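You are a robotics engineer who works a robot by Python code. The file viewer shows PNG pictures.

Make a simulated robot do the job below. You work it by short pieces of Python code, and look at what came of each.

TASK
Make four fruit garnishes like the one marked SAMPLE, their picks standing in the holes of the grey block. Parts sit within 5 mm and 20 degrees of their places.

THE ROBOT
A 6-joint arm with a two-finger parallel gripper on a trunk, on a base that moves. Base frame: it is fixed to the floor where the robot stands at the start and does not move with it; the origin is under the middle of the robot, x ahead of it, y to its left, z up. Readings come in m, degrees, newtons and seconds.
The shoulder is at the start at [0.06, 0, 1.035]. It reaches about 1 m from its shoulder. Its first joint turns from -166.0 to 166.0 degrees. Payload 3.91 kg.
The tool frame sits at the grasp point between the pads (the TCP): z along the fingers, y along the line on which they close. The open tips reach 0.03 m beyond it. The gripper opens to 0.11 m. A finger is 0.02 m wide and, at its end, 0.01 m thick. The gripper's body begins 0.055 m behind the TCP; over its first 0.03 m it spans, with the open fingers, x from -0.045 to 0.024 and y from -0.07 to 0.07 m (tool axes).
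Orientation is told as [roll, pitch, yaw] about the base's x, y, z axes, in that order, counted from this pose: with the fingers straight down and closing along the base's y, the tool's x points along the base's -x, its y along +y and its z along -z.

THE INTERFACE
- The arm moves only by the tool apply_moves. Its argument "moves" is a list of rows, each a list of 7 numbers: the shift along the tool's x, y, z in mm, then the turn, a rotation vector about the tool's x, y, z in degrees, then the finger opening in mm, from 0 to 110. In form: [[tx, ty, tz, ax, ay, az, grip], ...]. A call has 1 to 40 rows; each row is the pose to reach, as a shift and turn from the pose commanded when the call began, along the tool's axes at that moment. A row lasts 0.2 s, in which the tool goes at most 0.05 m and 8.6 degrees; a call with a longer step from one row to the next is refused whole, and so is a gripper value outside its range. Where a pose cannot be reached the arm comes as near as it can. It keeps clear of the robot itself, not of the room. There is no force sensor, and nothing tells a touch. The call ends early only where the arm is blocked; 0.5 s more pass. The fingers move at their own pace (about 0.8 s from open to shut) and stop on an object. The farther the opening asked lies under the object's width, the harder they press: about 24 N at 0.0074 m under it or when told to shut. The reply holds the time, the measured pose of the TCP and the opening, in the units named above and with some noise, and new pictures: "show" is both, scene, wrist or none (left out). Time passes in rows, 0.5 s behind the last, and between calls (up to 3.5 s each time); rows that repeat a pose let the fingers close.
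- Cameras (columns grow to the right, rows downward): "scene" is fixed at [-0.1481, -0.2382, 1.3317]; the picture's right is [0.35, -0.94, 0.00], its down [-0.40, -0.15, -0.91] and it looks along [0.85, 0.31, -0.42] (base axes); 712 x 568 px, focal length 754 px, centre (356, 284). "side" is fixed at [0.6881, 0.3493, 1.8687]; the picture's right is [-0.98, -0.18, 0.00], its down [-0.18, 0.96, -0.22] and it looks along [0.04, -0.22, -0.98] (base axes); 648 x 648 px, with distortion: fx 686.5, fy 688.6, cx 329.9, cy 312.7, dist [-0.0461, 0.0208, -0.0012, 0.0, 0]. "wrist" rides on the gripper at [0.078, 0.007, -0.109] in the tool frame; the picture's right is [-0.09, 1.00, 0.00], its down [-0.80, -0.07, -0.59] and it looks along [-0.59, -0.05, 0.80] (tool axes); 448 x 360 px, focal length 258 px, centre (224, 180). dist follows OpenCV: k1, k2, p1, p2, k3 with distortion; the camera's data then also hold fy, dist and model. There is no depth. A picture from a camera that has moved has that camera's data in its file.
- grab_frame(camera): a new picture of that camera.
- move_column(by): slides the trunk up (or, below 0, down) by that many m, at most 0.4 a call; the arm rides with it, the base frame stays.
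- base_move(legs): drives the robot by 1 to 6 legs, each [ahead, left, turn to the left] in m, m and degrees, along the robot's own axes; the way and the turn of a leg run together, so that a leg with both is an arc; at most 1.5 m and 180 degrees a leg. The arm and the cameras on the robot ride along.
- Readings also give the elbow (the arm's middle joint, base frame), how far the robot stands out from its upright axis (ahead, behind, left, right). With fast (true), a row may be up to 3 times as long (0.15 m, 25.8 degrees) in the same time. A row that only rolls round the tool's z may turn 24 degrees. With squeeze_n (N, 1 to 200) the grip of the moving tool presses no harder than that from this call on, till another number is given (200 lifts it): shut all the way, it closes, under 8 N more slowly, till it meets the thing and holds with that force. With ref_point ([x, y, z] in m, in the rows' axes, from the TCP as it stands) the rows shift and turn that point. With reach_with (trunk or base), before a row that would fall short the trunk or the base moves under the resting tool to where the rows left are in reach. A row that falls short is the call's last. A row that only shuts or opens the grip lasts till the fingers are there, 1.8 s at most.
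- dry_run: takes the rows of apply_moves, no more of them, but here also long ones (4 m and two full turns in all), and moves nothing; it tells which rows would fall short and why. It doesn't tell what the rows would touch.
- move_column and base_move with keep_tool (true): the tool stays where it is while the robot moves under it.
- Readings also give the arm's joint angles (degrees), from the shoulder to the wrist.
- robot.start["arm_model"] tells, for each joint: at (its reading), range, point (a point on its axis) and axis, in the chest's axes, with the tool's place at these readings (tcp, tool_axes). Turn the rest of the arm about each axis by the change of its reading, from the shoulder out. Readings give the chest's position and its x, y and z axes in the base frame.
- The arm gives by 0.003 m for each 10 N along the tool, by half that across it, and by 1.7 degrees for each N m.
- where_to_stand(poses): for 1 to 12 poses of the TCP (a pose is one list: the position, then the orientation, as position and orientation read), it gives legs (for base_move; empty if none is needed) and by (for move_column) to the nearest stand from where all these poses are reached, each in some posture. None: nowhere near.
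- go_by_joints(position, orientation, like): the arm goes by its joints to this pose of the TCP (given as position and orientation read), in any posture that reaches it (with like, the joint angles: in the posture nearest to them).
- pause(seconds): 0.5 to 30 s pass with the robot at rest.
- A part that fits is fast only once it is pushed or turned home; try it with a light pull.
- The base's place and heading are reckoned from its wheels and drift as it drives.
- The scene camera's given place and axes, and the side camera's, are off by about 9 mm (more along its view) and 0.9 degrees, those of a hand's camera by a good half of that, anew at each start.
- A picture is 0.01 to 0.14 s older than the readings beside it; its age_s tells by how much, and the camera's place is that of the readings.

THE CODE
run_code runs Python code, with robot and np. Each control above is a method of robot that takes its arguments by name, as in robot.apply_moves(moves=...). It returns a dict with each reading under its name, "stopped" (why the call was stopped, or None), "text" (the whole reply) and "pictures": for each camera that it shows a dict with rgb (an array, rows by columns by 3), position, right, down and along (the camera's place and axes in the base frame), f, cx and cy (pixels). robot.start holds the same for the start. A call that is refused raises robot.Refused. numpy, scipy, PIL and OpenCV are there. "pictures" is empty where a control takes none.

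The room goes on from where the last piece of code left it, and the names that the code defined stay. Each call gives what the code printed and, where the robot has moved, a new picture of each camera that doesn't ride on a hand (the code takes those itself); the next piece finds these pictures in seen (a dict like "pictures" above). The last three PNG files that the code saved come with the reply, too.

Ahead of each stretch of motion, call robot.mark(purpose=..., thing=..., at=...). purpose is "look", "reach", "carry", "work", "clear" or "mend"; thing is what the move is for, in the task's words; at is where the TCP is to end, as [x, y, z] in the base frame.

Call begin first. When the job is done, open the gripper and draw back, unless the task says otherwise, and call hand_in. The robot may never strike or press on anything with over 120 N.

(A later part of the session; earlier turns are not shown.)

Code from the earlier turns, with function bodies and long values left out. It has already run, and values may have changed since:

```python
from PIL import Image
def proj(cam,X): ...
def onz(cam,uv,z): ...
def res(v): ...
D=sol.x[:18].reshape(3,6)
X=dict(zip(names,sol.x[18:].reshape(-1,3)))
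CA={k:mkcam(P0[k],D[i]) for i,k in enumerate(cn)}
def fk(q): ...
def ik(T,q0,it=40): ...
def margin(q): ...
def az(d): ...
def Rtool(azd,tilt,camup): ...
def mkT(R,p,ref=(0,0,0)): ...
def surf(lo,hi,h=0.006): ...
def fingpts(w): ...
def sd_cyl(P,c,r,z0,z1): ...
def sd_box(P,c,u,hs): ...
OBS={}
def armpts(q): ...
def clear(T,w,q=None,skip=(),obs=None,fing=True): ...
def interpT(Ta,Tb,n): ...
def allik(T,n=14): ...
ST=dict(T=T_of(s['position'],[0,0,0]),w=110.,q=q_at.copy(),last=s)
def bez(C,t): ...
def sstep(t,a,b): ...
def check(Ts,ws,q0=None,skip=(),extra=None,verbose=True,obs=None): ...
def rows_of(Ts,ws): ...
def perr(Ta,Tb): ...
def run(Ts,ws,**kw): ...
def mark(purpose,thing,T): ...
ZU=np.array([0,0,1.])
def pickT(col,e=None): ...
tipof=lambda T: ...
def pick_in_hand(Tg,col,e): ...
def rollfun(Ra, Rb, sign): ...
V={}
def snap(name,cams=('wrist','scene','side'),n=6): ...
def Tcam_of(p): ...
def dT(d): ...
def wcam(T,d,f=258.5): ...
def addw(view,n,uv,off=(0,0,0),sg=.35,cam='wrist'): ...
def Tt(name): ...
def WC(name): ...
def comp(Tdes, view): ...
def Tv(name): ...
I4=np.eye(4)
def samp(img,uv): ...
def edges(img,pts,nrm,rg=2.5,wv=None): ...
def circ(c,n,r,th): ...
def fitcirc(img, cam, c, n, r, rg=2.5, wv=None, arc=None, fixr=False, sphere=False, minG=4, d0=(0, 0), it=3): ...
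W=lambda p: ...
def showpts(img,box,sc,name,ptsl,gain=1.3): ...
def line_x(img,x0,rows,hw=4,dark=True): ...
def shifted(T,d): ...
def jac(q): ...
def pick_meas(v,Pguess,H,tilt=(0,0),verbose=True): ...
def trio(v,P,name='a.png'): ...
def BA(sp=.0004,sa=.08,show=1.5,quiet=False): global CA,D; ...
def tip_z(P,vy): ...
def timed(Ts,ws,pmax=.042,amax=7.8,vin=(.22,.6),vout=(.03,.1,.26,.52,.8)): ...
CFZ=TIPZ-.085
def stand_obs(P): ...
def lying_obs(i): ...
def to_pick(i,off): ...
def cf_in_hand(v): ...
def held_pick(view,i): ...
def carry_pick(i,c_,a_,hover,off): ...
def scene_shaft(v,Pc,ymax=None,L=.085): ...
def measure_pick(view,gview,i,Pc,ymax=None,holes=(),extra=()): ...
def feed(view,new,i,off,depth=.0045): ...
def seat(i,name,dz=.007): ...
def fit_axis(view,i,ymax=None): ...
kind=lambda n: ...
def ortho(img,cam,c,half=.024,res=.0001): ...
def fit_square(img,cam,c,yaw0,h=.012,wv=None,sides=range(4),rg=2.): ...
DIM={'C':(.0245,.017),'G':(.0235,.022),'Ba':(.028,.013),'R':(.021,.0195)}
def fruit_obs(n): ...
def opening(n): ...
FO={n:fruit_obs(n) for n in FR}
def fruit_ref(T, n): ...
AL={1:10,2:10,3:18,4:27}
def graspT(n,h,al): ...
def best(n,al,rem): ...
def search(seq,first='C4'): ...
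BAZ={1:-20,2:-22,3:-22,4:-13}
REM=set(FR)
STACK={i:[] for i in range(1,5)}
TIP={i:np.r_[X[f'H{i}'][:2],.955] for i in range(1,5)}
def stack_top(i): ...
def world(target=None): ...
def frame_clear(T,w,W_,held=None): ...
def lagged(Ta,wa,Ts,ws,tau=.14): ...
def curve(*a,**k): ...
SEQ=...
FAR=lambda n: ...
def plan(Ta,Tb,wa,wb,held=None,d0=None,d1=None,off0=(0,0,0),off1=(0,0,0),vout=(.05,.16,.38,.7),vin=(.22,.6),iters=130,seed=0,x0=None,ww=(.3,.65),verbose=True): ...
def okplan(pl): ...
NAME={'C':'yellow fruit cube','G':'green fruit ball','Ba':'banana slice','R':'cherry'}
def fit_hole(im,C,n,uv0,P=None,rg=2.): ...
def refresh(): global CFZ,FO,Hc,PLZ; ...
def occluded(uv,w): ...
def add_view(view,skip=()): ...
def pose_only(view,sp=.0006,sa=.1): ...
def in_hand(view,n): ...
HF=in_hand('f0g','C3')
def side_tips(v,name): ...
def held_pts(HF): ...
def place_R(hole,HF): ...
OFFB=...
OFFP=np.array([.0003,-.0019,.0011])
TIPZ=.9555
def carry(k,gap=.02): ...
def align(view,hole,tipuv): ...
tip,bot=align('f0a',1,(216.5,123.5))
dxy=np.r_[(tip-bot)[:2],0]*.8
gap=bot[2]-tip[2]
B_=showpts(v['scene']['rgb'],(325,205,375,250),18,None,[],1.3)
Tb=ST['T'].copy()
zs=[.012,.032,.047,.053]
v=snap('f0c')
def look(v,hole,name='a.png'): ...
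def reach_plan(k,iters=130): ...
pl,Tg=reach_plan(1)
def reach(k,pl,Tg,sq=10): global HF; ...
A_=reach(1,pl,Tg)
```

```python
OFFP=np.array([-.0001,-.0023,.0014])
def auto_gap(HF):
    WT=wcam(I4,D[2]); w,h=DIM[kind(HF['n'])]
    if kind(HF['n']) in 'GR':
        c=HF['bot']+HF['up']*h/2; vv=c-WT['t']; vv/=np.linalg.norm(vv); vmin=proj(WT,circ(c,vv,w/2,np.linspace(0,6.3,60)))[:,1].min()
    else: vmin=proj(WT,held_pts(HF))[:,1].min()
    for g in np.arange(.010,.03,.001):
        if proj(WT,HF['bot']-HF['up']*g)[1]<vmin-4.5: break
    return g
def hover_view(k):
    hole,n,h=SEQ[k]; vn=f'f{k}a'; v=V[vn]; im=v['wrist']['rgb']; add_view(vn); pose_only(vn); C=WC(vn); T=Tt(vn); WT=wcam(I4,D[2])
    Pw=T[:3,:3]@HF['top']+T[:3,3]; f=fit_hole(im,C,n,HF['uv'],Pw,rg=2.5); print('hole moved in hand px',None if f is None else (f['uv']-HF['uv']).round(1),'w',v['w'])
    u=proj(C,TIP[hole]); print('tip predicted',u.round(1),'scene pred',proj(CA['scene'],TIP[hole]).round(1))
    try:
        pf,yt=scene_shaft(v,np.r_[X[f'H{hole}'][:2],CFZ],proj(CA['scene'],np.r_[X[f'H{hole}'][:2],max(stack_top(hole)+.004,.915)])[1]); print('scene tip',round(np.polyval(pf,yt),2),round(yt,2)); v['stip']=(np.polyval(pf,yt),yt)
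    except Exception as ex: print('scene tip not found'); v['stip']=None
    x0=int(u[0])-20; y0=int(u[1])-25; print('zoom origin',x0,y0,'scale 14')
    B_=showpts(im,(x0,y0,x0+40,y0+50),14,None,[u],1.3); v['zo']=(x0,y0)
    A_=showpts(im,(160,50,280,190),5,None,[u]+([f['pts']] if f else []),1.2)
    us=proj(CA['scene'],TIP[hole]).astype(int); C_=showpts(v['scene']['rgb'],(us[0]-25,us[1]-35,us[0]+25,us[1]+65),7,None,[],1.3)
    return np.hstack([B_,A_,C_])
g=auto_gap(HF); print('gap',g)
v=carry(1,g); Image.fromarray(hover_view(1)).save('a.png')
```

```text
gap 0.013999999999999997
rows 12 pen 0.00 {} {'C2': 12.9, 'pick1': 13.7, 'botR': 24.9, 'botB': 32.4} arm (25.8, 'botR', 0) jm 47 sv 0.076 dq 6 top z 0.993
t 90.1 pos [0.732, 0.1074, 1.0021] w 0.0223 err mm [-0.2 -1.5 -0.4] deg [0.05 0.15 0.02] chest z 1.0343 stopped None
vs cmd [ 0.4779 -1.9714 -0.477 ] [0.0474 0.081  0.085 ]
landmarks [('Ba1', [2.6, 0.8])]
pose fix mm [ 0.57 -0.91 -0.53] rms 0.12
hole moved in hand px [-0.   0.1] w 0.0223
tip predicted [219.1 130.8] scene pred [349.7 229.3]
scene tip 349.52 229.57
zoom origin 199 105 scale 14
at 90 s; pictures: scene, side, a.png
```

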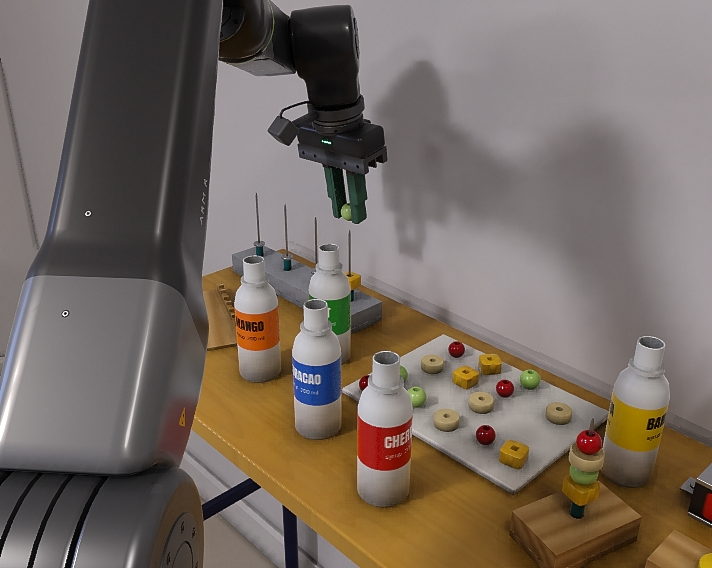

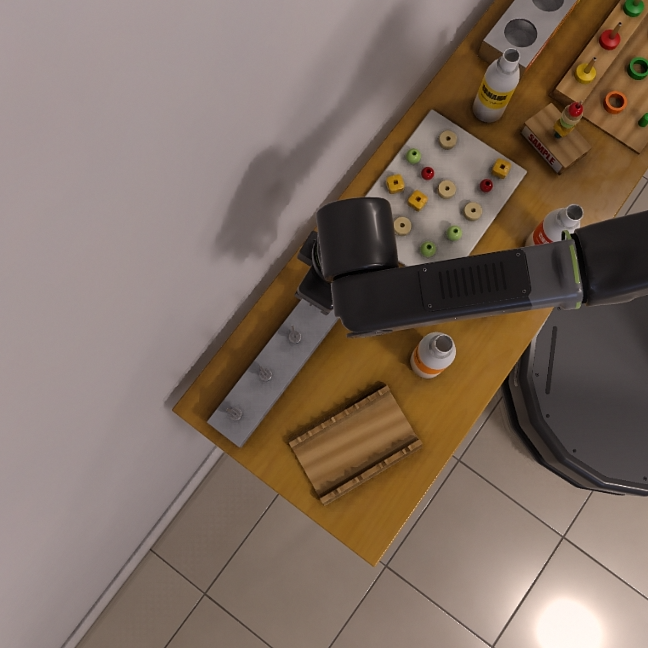

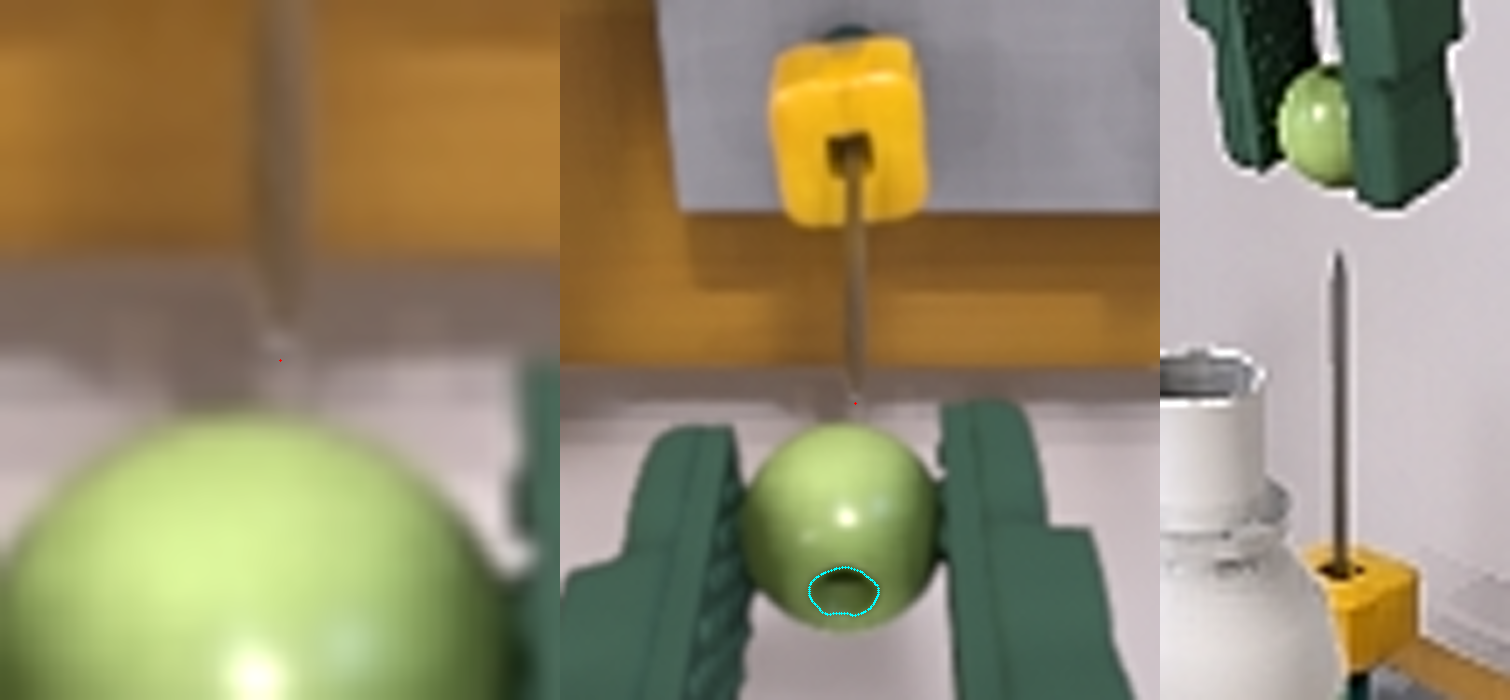

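```python
def thread(k,zoomxy):
    hole,n,h=SEQ[k]; vn=f'f{k}a'; x0,y0=V[vn]['zo']; uv=(x0+zoomxy[0]/14,y0+zoomxy[1]/14)
    tip,bot=align(vn,hole,uv); d=tip-bot; gap=-d[2]; assert np.hypot(*d[:2])<.005
    dxy=np.r_[d[:2],0]; m=np.linalg.norm(dxy); dxy*=max(0,m-.00025)/max(m,1e-9)
    zend=stack_top(hole)+(.010 if kind(n)=='C' else .003); depth=TIPZ-zend; lean=np.r_[(X[f'H{hole}']-tip)[:2],0]/.107
    pre=[-.011,-.004] if gap>.0155 else [-.0075,-.003]
    seq=pre+[.001,.006]; step=.008
    while depth-seq[-1]>.006+step*1.2: seq.append(seq[-1]+step); step=min(step*1.5,.02)
    rem=depth-seq[-1]
    seq+=([seq[-1]+rem*.6,seq[-1]+rem*.88,depth] if rem>.014 else [seq[-1]+rem*.7,depth])
    Tb=ST['T'].copy(); Ts=[shifted(Tb,dxy+lean*max(z,0)-ZU*(gap+z)) for z in seq]
    wo=ST['last']['width']*1000+9
    r=run(Ts+[Ts[-1]],[0]*len(Ts)+[wo]); STACK[hole].append(n); TIP[hole]=tip
    v=snap(f'f{k}c'); u=proj(CA['scene'],np.r_[X[f'H{hole}'][:2],.905]).astype(int)
    A_=showpts(v['wrist']['rgb'],(150,60,290,235),4,None,[],1.2); B_=showpts(v['scene']['rgb'],(u[0]-35,u[1]-55,u[0]+35,u[1]+45),7,None,[],1.3)
    return np.hstack([A_,B_])
A_=thread(1,(282,352)); Image.fromarray(A_).save('a.png')
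pl,Tg=reach_plan(2)
```

```text
tip - hole axis mm [-0.4  0.3] tip - fruit mm [  0.4   1.5 -13.1]
t 93.2 pos [0.732, 0.1094, 0.9267] w 0.0332 err mm [-0.8 -0.6  2. ] deg [-0.13  0.22  0.08] chest z 1.0343 stopped None
rows 15 pen 0.00 {} {'pick1': 2.2, 'Ba3': 3.6, 'Ba2': 11.4, 'botR': 26.5} arm (26.7, 'botR', 14) jm 55 sv 0.077 dq 10 top z 0.954
at 93 s; pictures: scene, side, a.png
```

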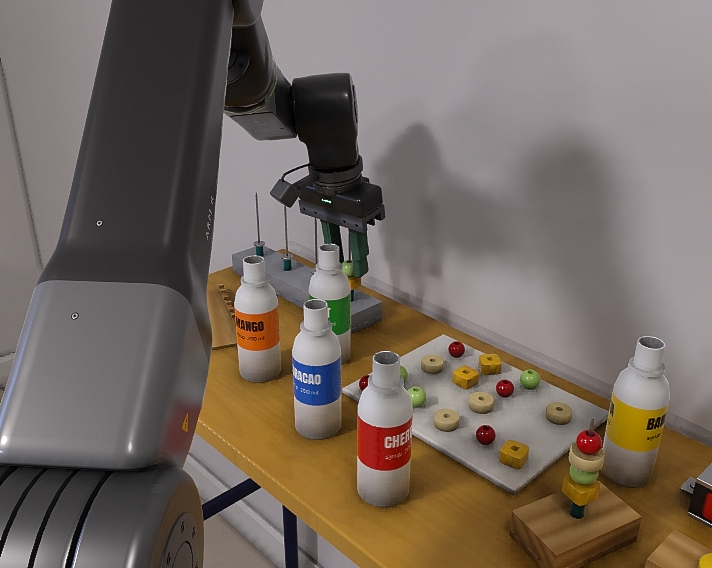

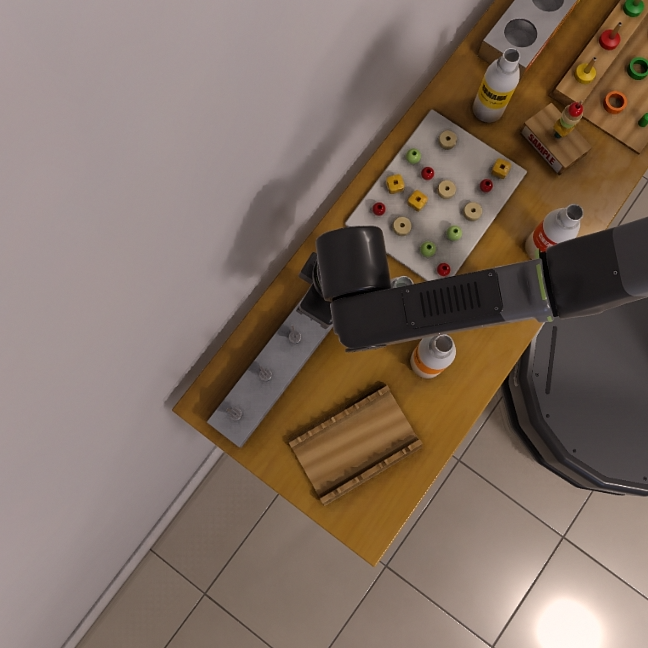

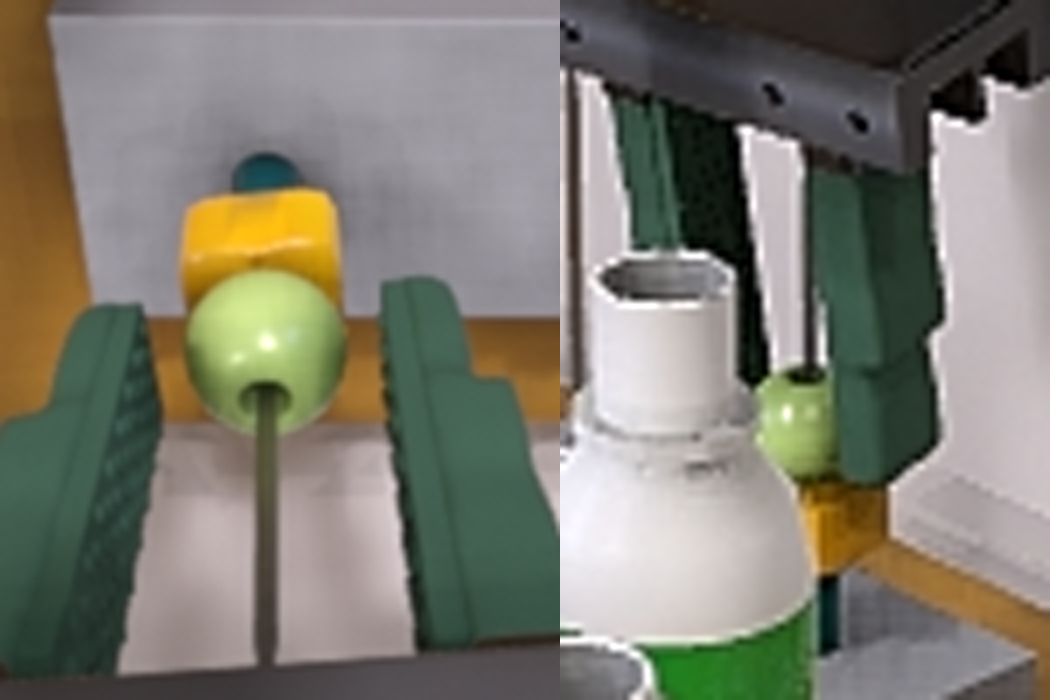

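```python
def world(target=None):
    W_={}
    for n in ['botG','botO','botB','botR','botY','sample']: W_[n]=(OBS[n],.022,X[n] if n!='sample' else X['Stip'],.26)
    W_['wall']=(OBS['wall'],.025,None,0)
    for i in range(1,5):
        W_[f'pick{i}']=((lambda P,i=i:sd_cyl(P,TIP[i],.002,.8,.956)),.013,X[f'H{i}'],.2)
        def f(P,i=i):
            d=sd_cyl(P,X[f'H{i}'],.009,.8,CFZ); z=CFZ
            for n in STACK[i]: w,h=DIM[kind(n)]; d=np.minimum(d,sd_cyl(P,X[f'H{i}'],w/2,z,z+h)); z+=h
            return d
        W_[f'pickstack{i}']=(f,.013,X[f'H{i}'],.16)
    for n in REM: W_[n]=(FO[n],.008,X[n],-.085)
    W_['block']=(OBS['block'],.012,None,0)
    return W_
DIM['G']=(.023,.022); DIM['C']=(.025,.017)
OFFB[1]=np.array([.0002,-.0018,.0003])
def fetch(k):
    pl,Tg=reach_plan(k,160); A_=reach(k,pl,Tg); Image.fromarray(A_).save('b.png')
    n=SEQ[k][1]; assert abs(ST['last']['width']-DIM[kind(n)][0])<.002,'width'
    assert abs(HF['top'][1])<.0012 and abs(HF['top'][0])<.009,'in hand'
    g=auto_gap(HF); print('gap',round(g,3)); carry(k,g); Image.fromarray(hover_view(k)).save('c.png')
fetch(2)
```

```text
rows 16 pen 0.00 {} {'pickstack1': 3.2, 'Ba3': 3.5, 'Ba2': 12.0, 'pick1': 12.8, 'botR': 26.5} arm (26.7, 'botR', 15) jm 50 sv 0.077 dq 10 top z 1.020
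t 97.7 pos [0.5283, -0.0908, 0.8606] w 0.0282 err mm [-0.9 -2.6  3.5] deg [0.   0.22 0.22] chest z 1.0344 stopped None
landmarks [('C4', [2.4, 4.2]), ('R3', [2.1, 2.4])]
pose fix mm [ 1.28 -0.54  0.06] rms 0.37
vs wanted [-1.1 -0.9  0.9] [-0.   0.3  0.2] vs cmd [-1.2 -3.2  2.3]
hole in hand [-0.0024 -0.0002  0.0217] expected [-0.0021  0.      0.0217] moved on plate mm [ 0.4 -0.4  0. ] fit [216.8 158.3] 7.5 0.13
gap 0.026
rows 14 pen 0.00 {} {'botR': 26.8} arm (28.6, 'botR', 0) jm 45 sv 0.080 dq 9 top z 1.005
t 100.8 pos [0.7299, 0.1073, 1.0168] w 0.0282 err mm [-1.4 -2.5  1.6] deg [0.11 0.09 0.13] chest z 1.0342 stopped None
vs cmd [-0.8144 -2.8855  1.4082] [0.1777 0.1609 0.2212]
landmarks [('Ba1', [1.0, 0.2])]
pose fix mm [ 0.2  -0.33 -0.21] rms 0.06
hole moved in hand px [-0.   0.2] w 0.0282
tip predicted [219.2 120. ] scene pred [349.4 229.4]
scene tip 349.51 229.92
zoom origin 199 95 scale 14
at 101 s; pictures: scene, side, b.png, c.png
```

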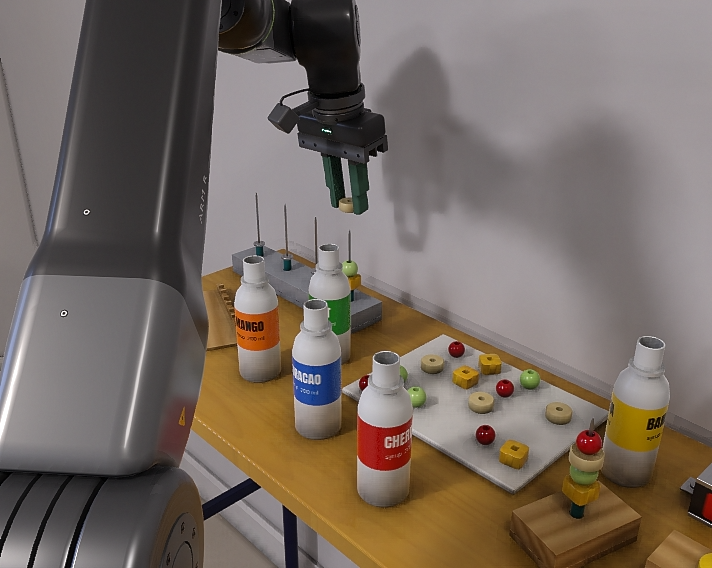

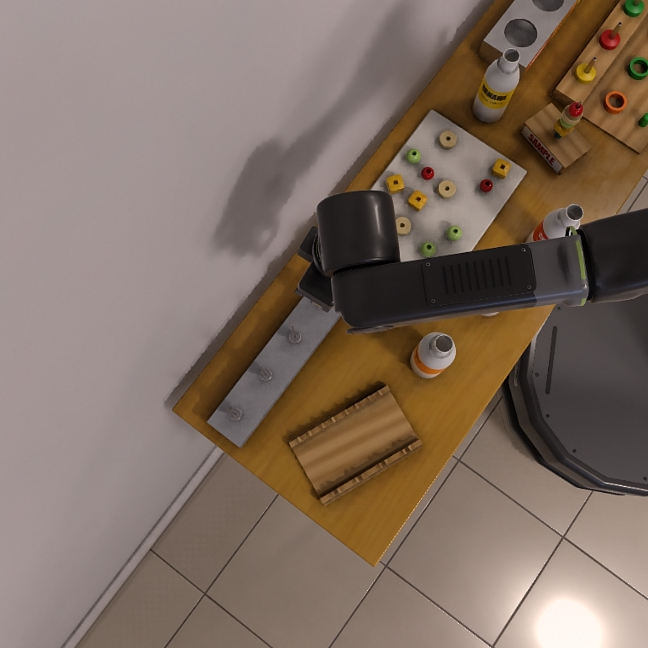

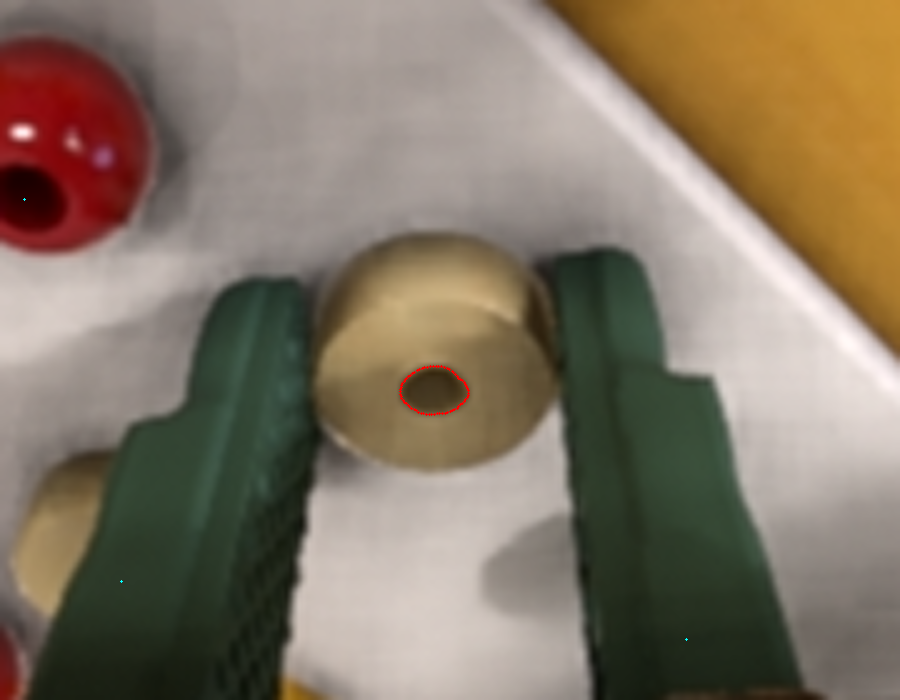

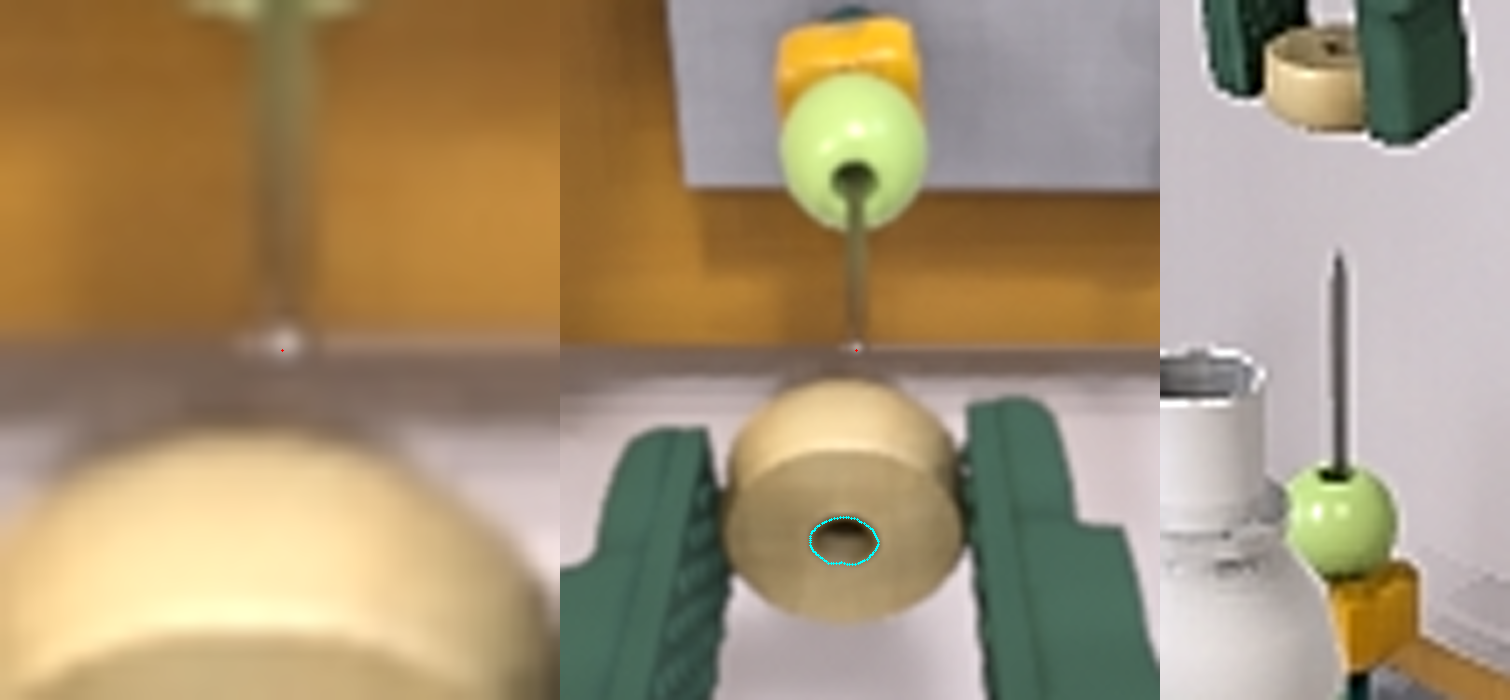

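```python
DOFF={1:np.array([0,0,0.]),2:np.array([-.0001,.0001,0]),3:np.array([-.0002,.0003,.0002]),4:np.array([-.0004,.0005,.0002])}
def update_offsets(k):
    global OFFP
    hole=SEQ[k][0]; eg=perr(Tt(f'f{k}g'),V[f'f{k}g']['Tc'])[0]/1000; ea=perr(Tt(f'f{k}a'),V[f'f{k}a']['Tc'])[0]/1000
    OFFP=.3*OFFP+.7*eg; b=.3*OFFB[1]+.7*(ea-DOFF[hole])
    for i in OFFB: OFFB[i]=b+DOFF[i]
    print('offsets plate',(eg*1000).round(1),'block',(ea*1000).round(1))
def threaded_ok(k):
    # the released fruit must show its colour on the pick, at its seat, in the wrist picture
    hole,n,h=SEQ[k]; vn=f'f{k}c'; C=WC(vn); im=V[vn]['wrist']['rgb']; w,hh=DIM[kind(n)]
    P=np.r_[X[f'H{hole}'][:2],stack_top(hole)-hh*.45]-az(BAZ[hole])*w*.42; c=samp(im,proj(C,P[None]+np.cross(ZU,az(BAZ[hole]))*np.array([-.004,0,.004])[:,None])); c=np.median(c,0); r_,g_,b_=c/c.max()
    ok={'C':r_>.95 and .55<g_<.9 and b_<.3,'G':g_>.97 and r_<.92 and b_<.7,'Ba':r_>.97 and .75<g_<.95 and .4<b_<.78,'R':r_>.97 and g_<.4}[kind(n)]
    print('colour at seat',c.round(),ok); return ok
def step(k,zoomxy,nxt=True):
    update_offsets(k); A_=thread(k,zoomxy); Image.fromarray(A_).save('a.png')
    assert threaded_ok(k)
    if nxt: fetch(k+1)
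step(2,(284,350))
```

```text
offsets plate [-1.2 -3.2  2.3] block [-1.1 -3.1  1.6]
tip - hole axis mm [-0.4  0.3] tip - fruit mm [  1.5   1.3 -27.3]
t 103.3 pos [0.7323, 0.1102, 0.9443] w 0.0378 err mm [-0.5 -0.6 -1. ] deg [0.15 0.18 0.13] chest z 1.0342 stopped None
colour at seat [159. 139. 102.] True
rows 13 pen 0.03 {} {'R1': 3.3, 'pickstack1': 4.1, 'C1': 9.3, 'pick1': 15.6} arm (47.4, 'botG', 0) jm 48 sv 0.097 dq 4 top z 1.002
t 106.7 pos [0.6771, -0.062, 0.858] w 0.0201 err mm [ 0.7 -2.5  1.6] deg [ 0.05  0.19 -0.1 ] chest z 1.0353 stopped None
landmarks [('C2', [4.3, 3.1]), ('Ba1', [2.9, 1.9]), ('G1', [4.4, 1.3]), ('C1', [3.1, 1.4])]
pose fix mm [ 1.2  -1.26 -0.5 ] rms 0.31
vs wanted [-0.6 -0.1  0.6] [ 0.1  0.2 -0.2] vs cmd [-1.5 -3.   2.6]
hole in hand [-0.0018 -0.0001  0.0148] expected [-0.0024  0.      0.015 ] moved on plate mm [-0.7 -0.1  0. ] fit [216.7 164. ] 7.4 0.12
gap 0.013
rows 11 pen 0.00 {} {'pick1': 12.6} arm (44.4, 'botG', 3) jm 46 sv 0.098 dq 4 top z 0.991
t 109.2 pos [0.7347, 0.1084, 1.0031] w 0.0202 err mm [ 0.9 -1.7  2. ] deg [-0.16  0.24  0.17] chest z 1.034 stopped None
vs cmd [ 0.7057 -1.4528  1.1804] [-0.1107  0.2375  0.1159]
landmarks [('Ba1', [2.4, 0.8])]
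pose fix mm [ 0.56 -0.77 -0.46] rms 0.11
hole moved in hand px [0.  0.1] w 0.0202
tip predicted [215.6 128.9] scene pred [349.4 229.4]
scene tip 349.51 229.62
zoom origin 195 103 scale 14
at 109 s; pictures: scene, side, a.png, b.png, c.png
```

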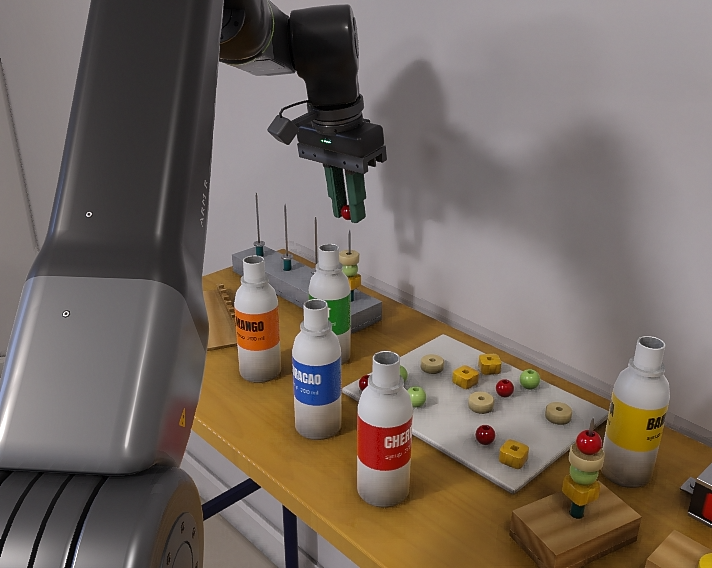

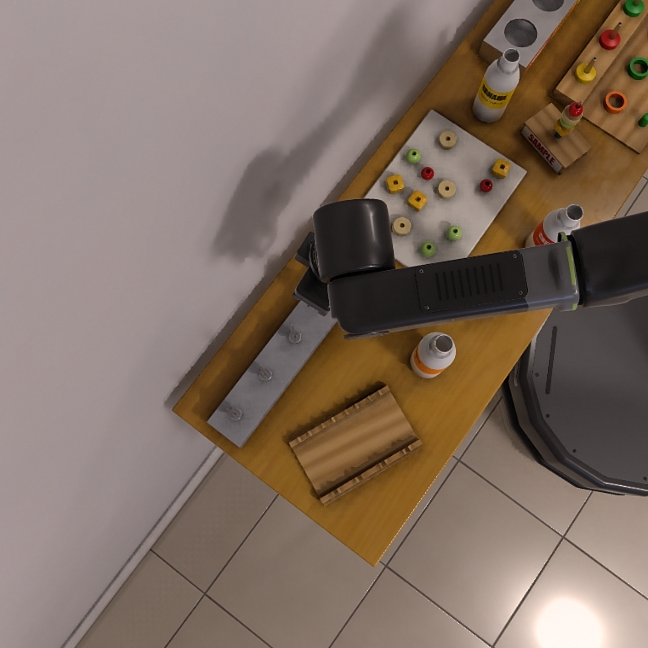

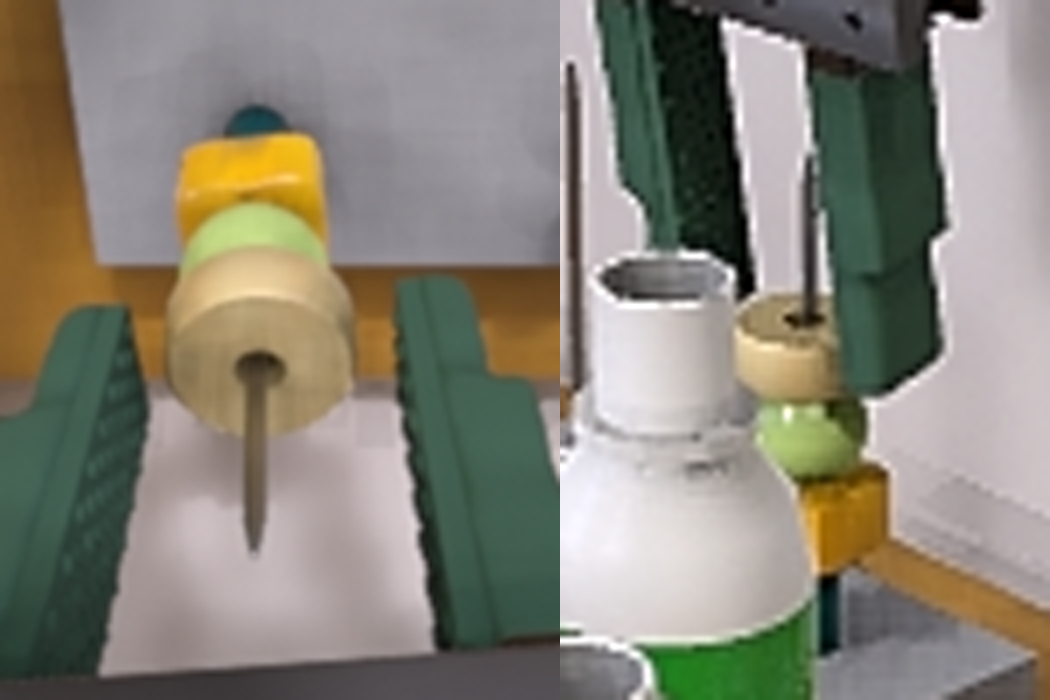

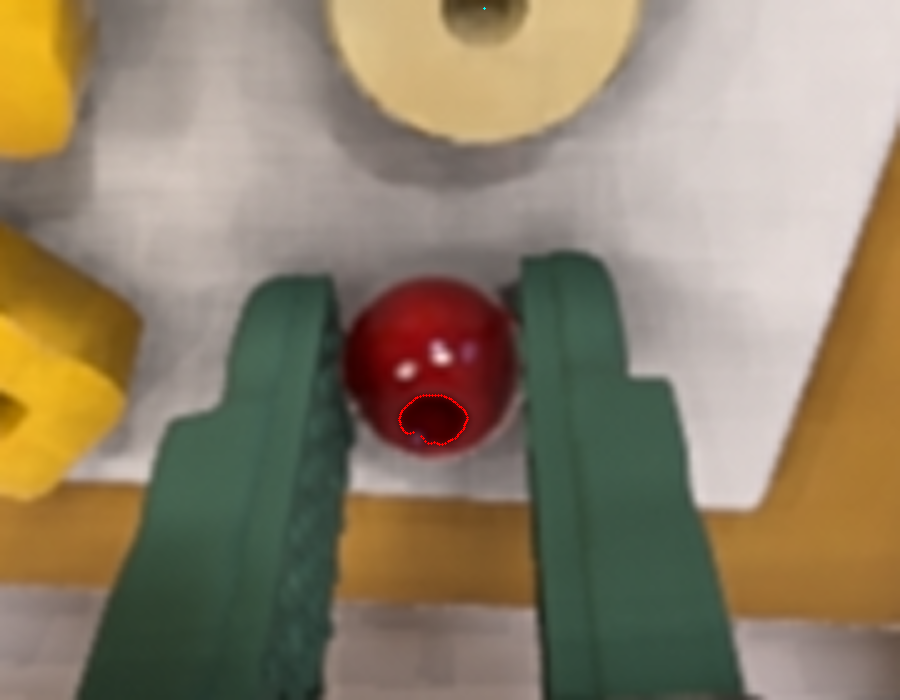

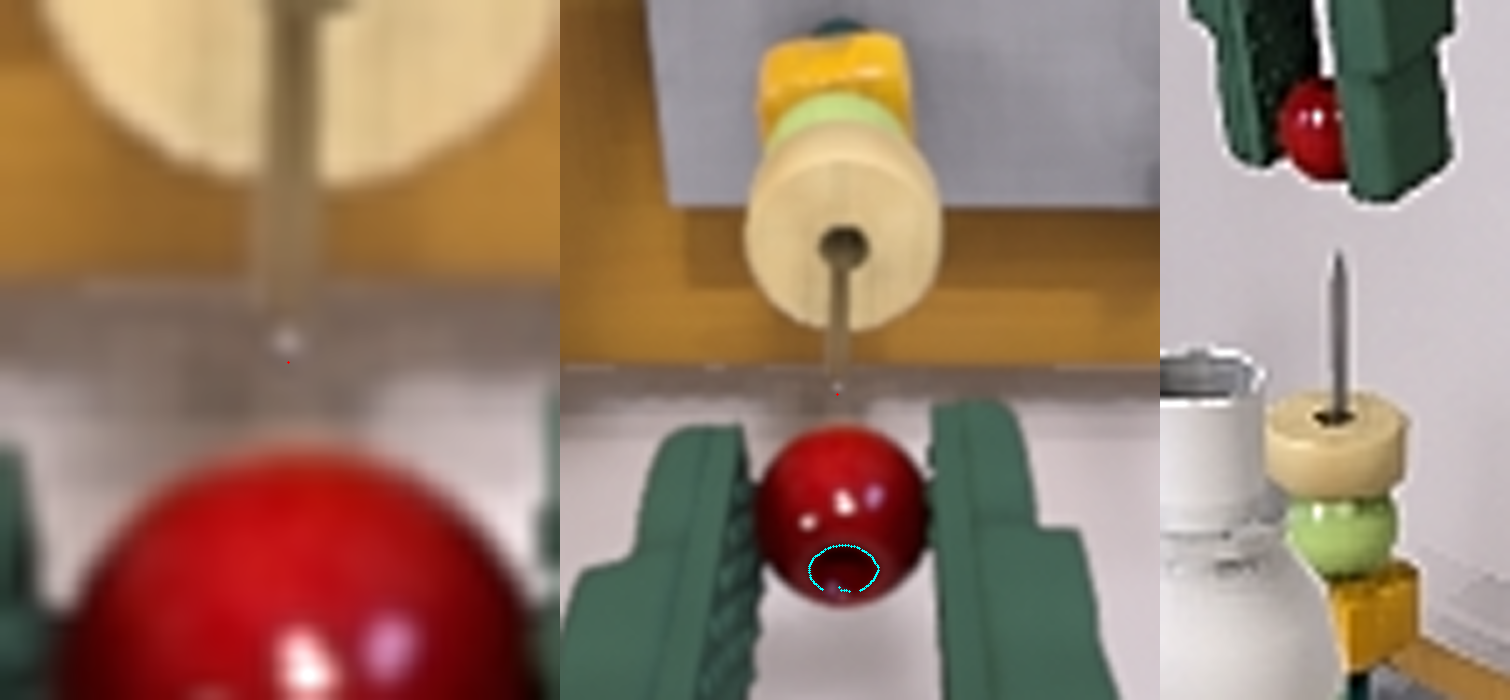

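```python
step(3,(287,348))
```

```text
offsets plate [-1.5 -3.   2.6] block [-0.1 -2.   1.5]
tip - hole axis mm [-1.2  0.6] tip - fruit mm [ -1.2  -0.4 -13.3]
t 111.3 pos [0.7322, 0.1071, 0.9589] w 0.0291 err mm [-1.1 -2.6  0.7] deg [-0.13  0.02  0.08] chest z 1.034 stopped None
colour at seat [135.  16.  22.] True
rows 13 pen 0.00 {} {'C2': 3.3, 'pickstack1': 3.9, 'Ba1': 8.3, 'Ba2': 9.1, 'R2': 10.9, 'pick1': 12.0} arm (36.0, 'botB', 12) jm 49 sv 0.083 dq 6 top z 0.993
t 115.3 pos [0.619, -0.0876, 0.8599] w 0.0249 err mm [-0.  -3.3  3.9] deg [0.05 0.09 0.01] chest z 1.0345 stopped None
landmarks [('R2', [1.1, 0.9]), ('Ba1', [1.8, 1.1]), ('Ba2', [1.7, 1.4]), ('Ba4', [1.4, 1.1]), ('G4', [2.5, 1.6]), ('C1', [1.2, 1.1])]
pose fix mm [ 0.54 -0.81  0.45] rms 0.13
vs wanted [ 0.5 -0.5  0.5] [0.  0.1 0. ] vs cmd [-0.8 -3.5  3. ]
hole in hand [-0.0008  0.0001  0.017 ] expected [-0.0008  0.      0.017 ] moved on plate mm [-0.  -0.2  0. ] fit [216.8 160.4] 7.8 0.28
gap 0.025
rows 13 pen 0.00 {} {'Ba1': 12.2, 'Ba2': 12.6, 'pick1': 22.3} arm (39.0, 'botB', 0) jm 36 sv 0.085 dq 8 top z 1.004
t 118.2 pos [0.7649, 0.1697, 1.0136] w 0.0244 err mm [-0.2 -2.2  0.9] deg [-0.27  0.12 -0.15] chest z 1.0345 stopped None
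vs cmd [-0.1756 -1.8036  0.0593] [-0.1998  0.1903 -0.0889]
landmarks []
hole moved in hand px [-0.1  0. ] w 0.0244
tip predicted [216.7 119.1] scene pred [315.9 215.8]
scene tip 315.84 216.39
zoom origin 196 94 scale 14
at 118 s; pictures: scene, side, a.png, b.png, c.png
```

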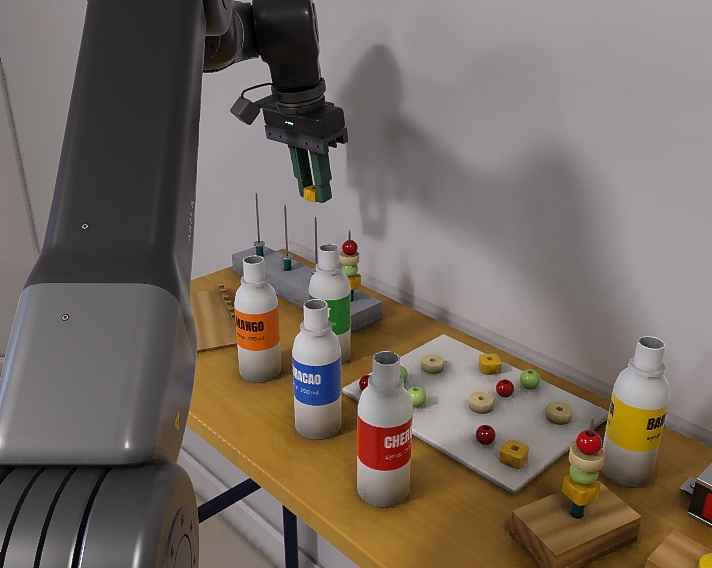

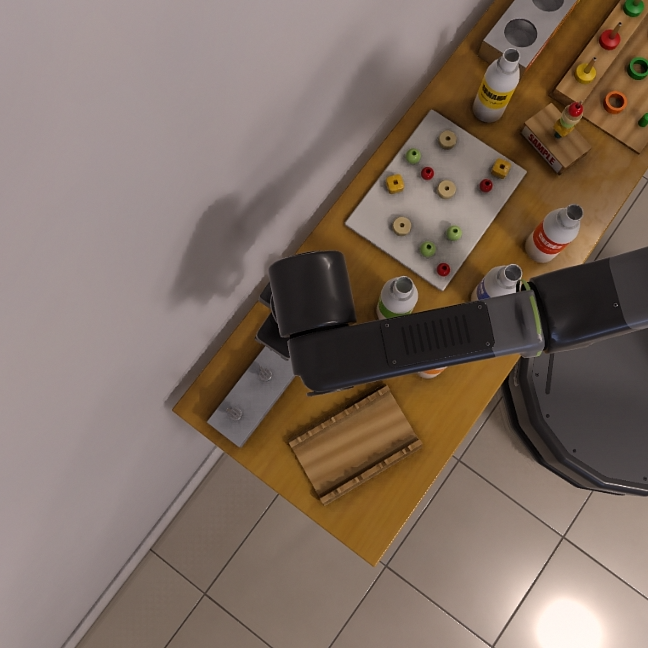

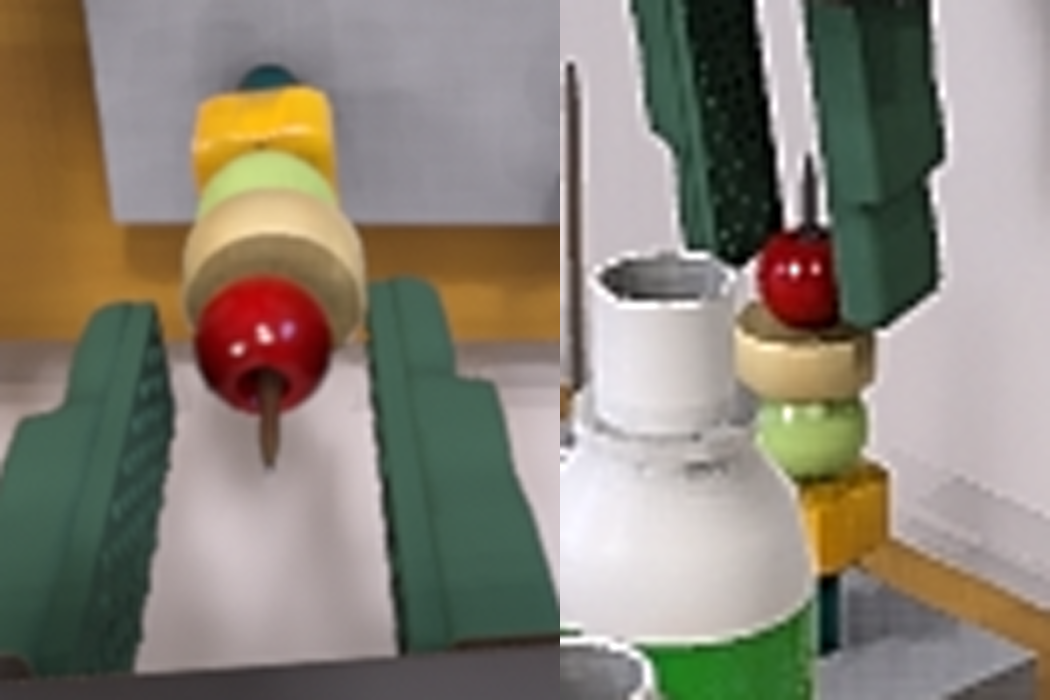

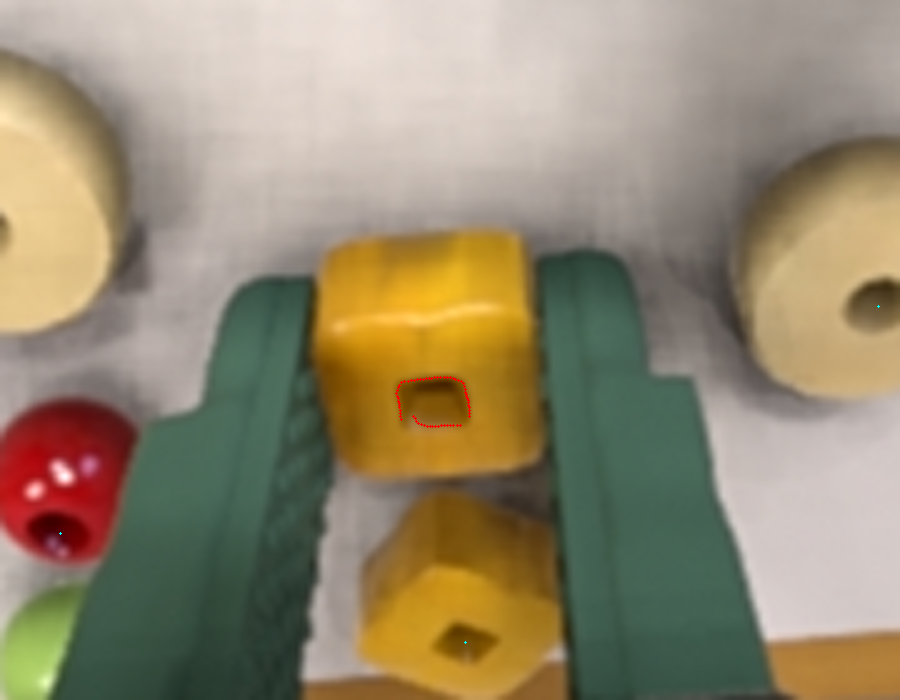

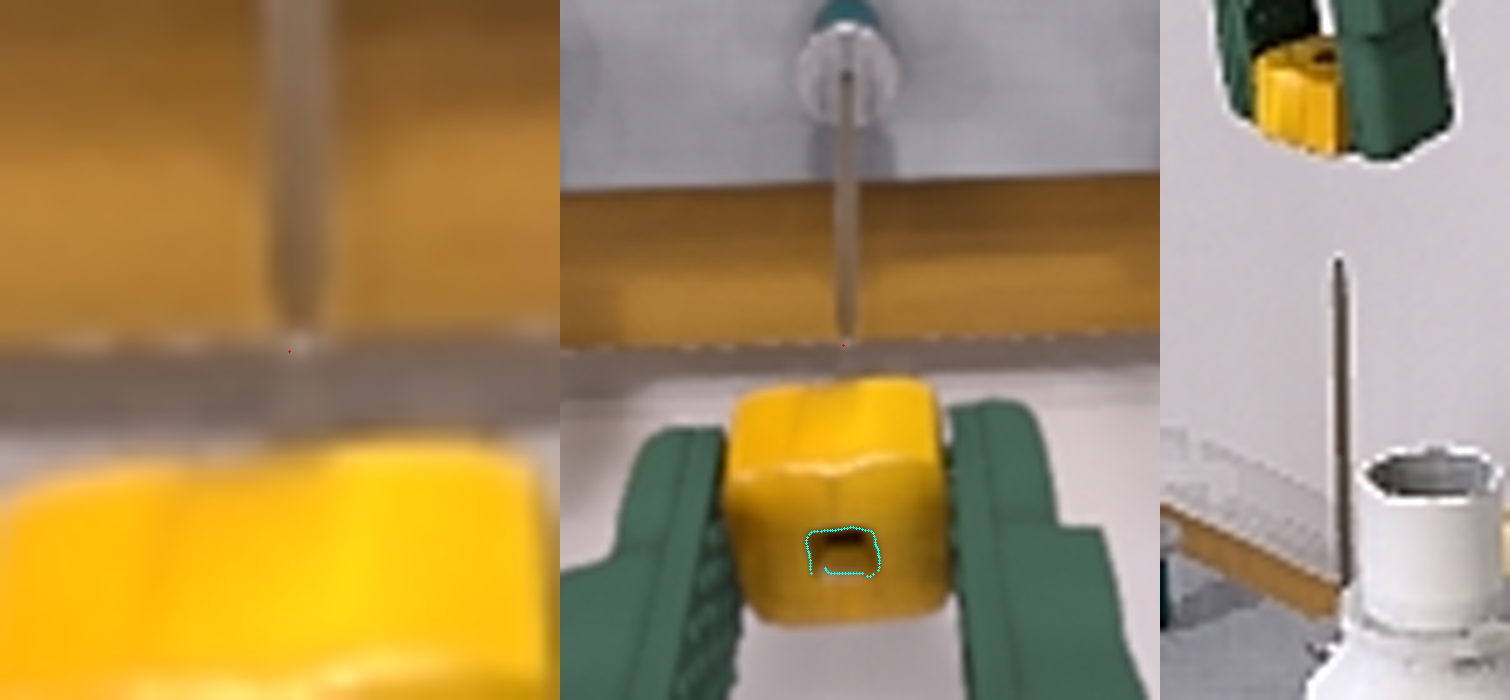

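```python
step(4,(300,346))
```

```text
offsets plate [-0.8 -3.5  3. ] block [-0.2 -1.8  0.1]
tip - hole axis mm [-0.   0.6] tip - fruit mm [ -0.2   0.4 -23.6]
t 120.9 pos [0.7643, 0.1705, 0.9168] w 0.0335 err mm [-0.8 -1.2  2.3] deg [-0.19  0.31 -0.15] chest z 1.0345 stopped None
colour at seat [208. 155.  15.] True
rows 16 pen 2.43 {'pick2': 1.6} {'G4': 3.3, 'pickstack2': 4.2, 'R4': 6.2, 'pick2': 12.6, 'pick1': 19.4, 'botB': 19.7, 'pick3': 20.9, 'botG': 25.9, 'botR': 31.1} arm (16.2, 'botB', 14) jm 43 sv 0.077 dq 7 top z 1.027
t 125.3 pos [0.5894, -0.0111, 0.8586] w 0.0234 err mm [-0.8 -1.7  2.9] deg [ 0. -0. -0.] chest z 1.0353 stopped None
landmarks [('R4', [1.3, 1.0]), ('Ba2', [4.3, 1.3]), ('G3', [3.9, 3.0])]
pose fix mm [ 1.37 -0.92 -1.06] rms 0.54
vs wanted [-0.7 -0.2  0.9] [ 0.1 -0.  -0. ] vs cmd [-1.7 -3.5  3.7]
hole in hand [-0.003  -0.0001  0.0126] expected [-0.003   0.      0.0126] moved on plate mm [ 0.1 -0.1  0. ] fit [216.8 168. ] 7.4 0.15
gap 0.013
rows 13 pen 0.00 {} {'R4': 8.0, 'pick2': 13.0, 'botB': 19.9, 'botG': 26.0, 'botR': 32.0} arm (17.8, 'botB', 0) jm 37 sv 0.080 dq 7 top z 0.994
t 128.2 pos [0.7635, 0.1709, 1.0019] w 0.0236 err mm [-0.1 -2.1 -0.1] deg [0.09 0.11 0.02] chest z 1.0356 stopped None
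vs cmd [ 0.7783 -2.4117 -0.052 ] [0.0066 0.025  0.0417]
landmarks []
hole moved in hand px [-0.1 -0. ] w 0.0236
tip predicted [216.7 129. ] scene pred [315.5 215.7]
scene tip 315.86 216.36
zoom origin 196 104 scale 14
at 128 s; pictures: scene, side, a.png, b.png, c.png
```

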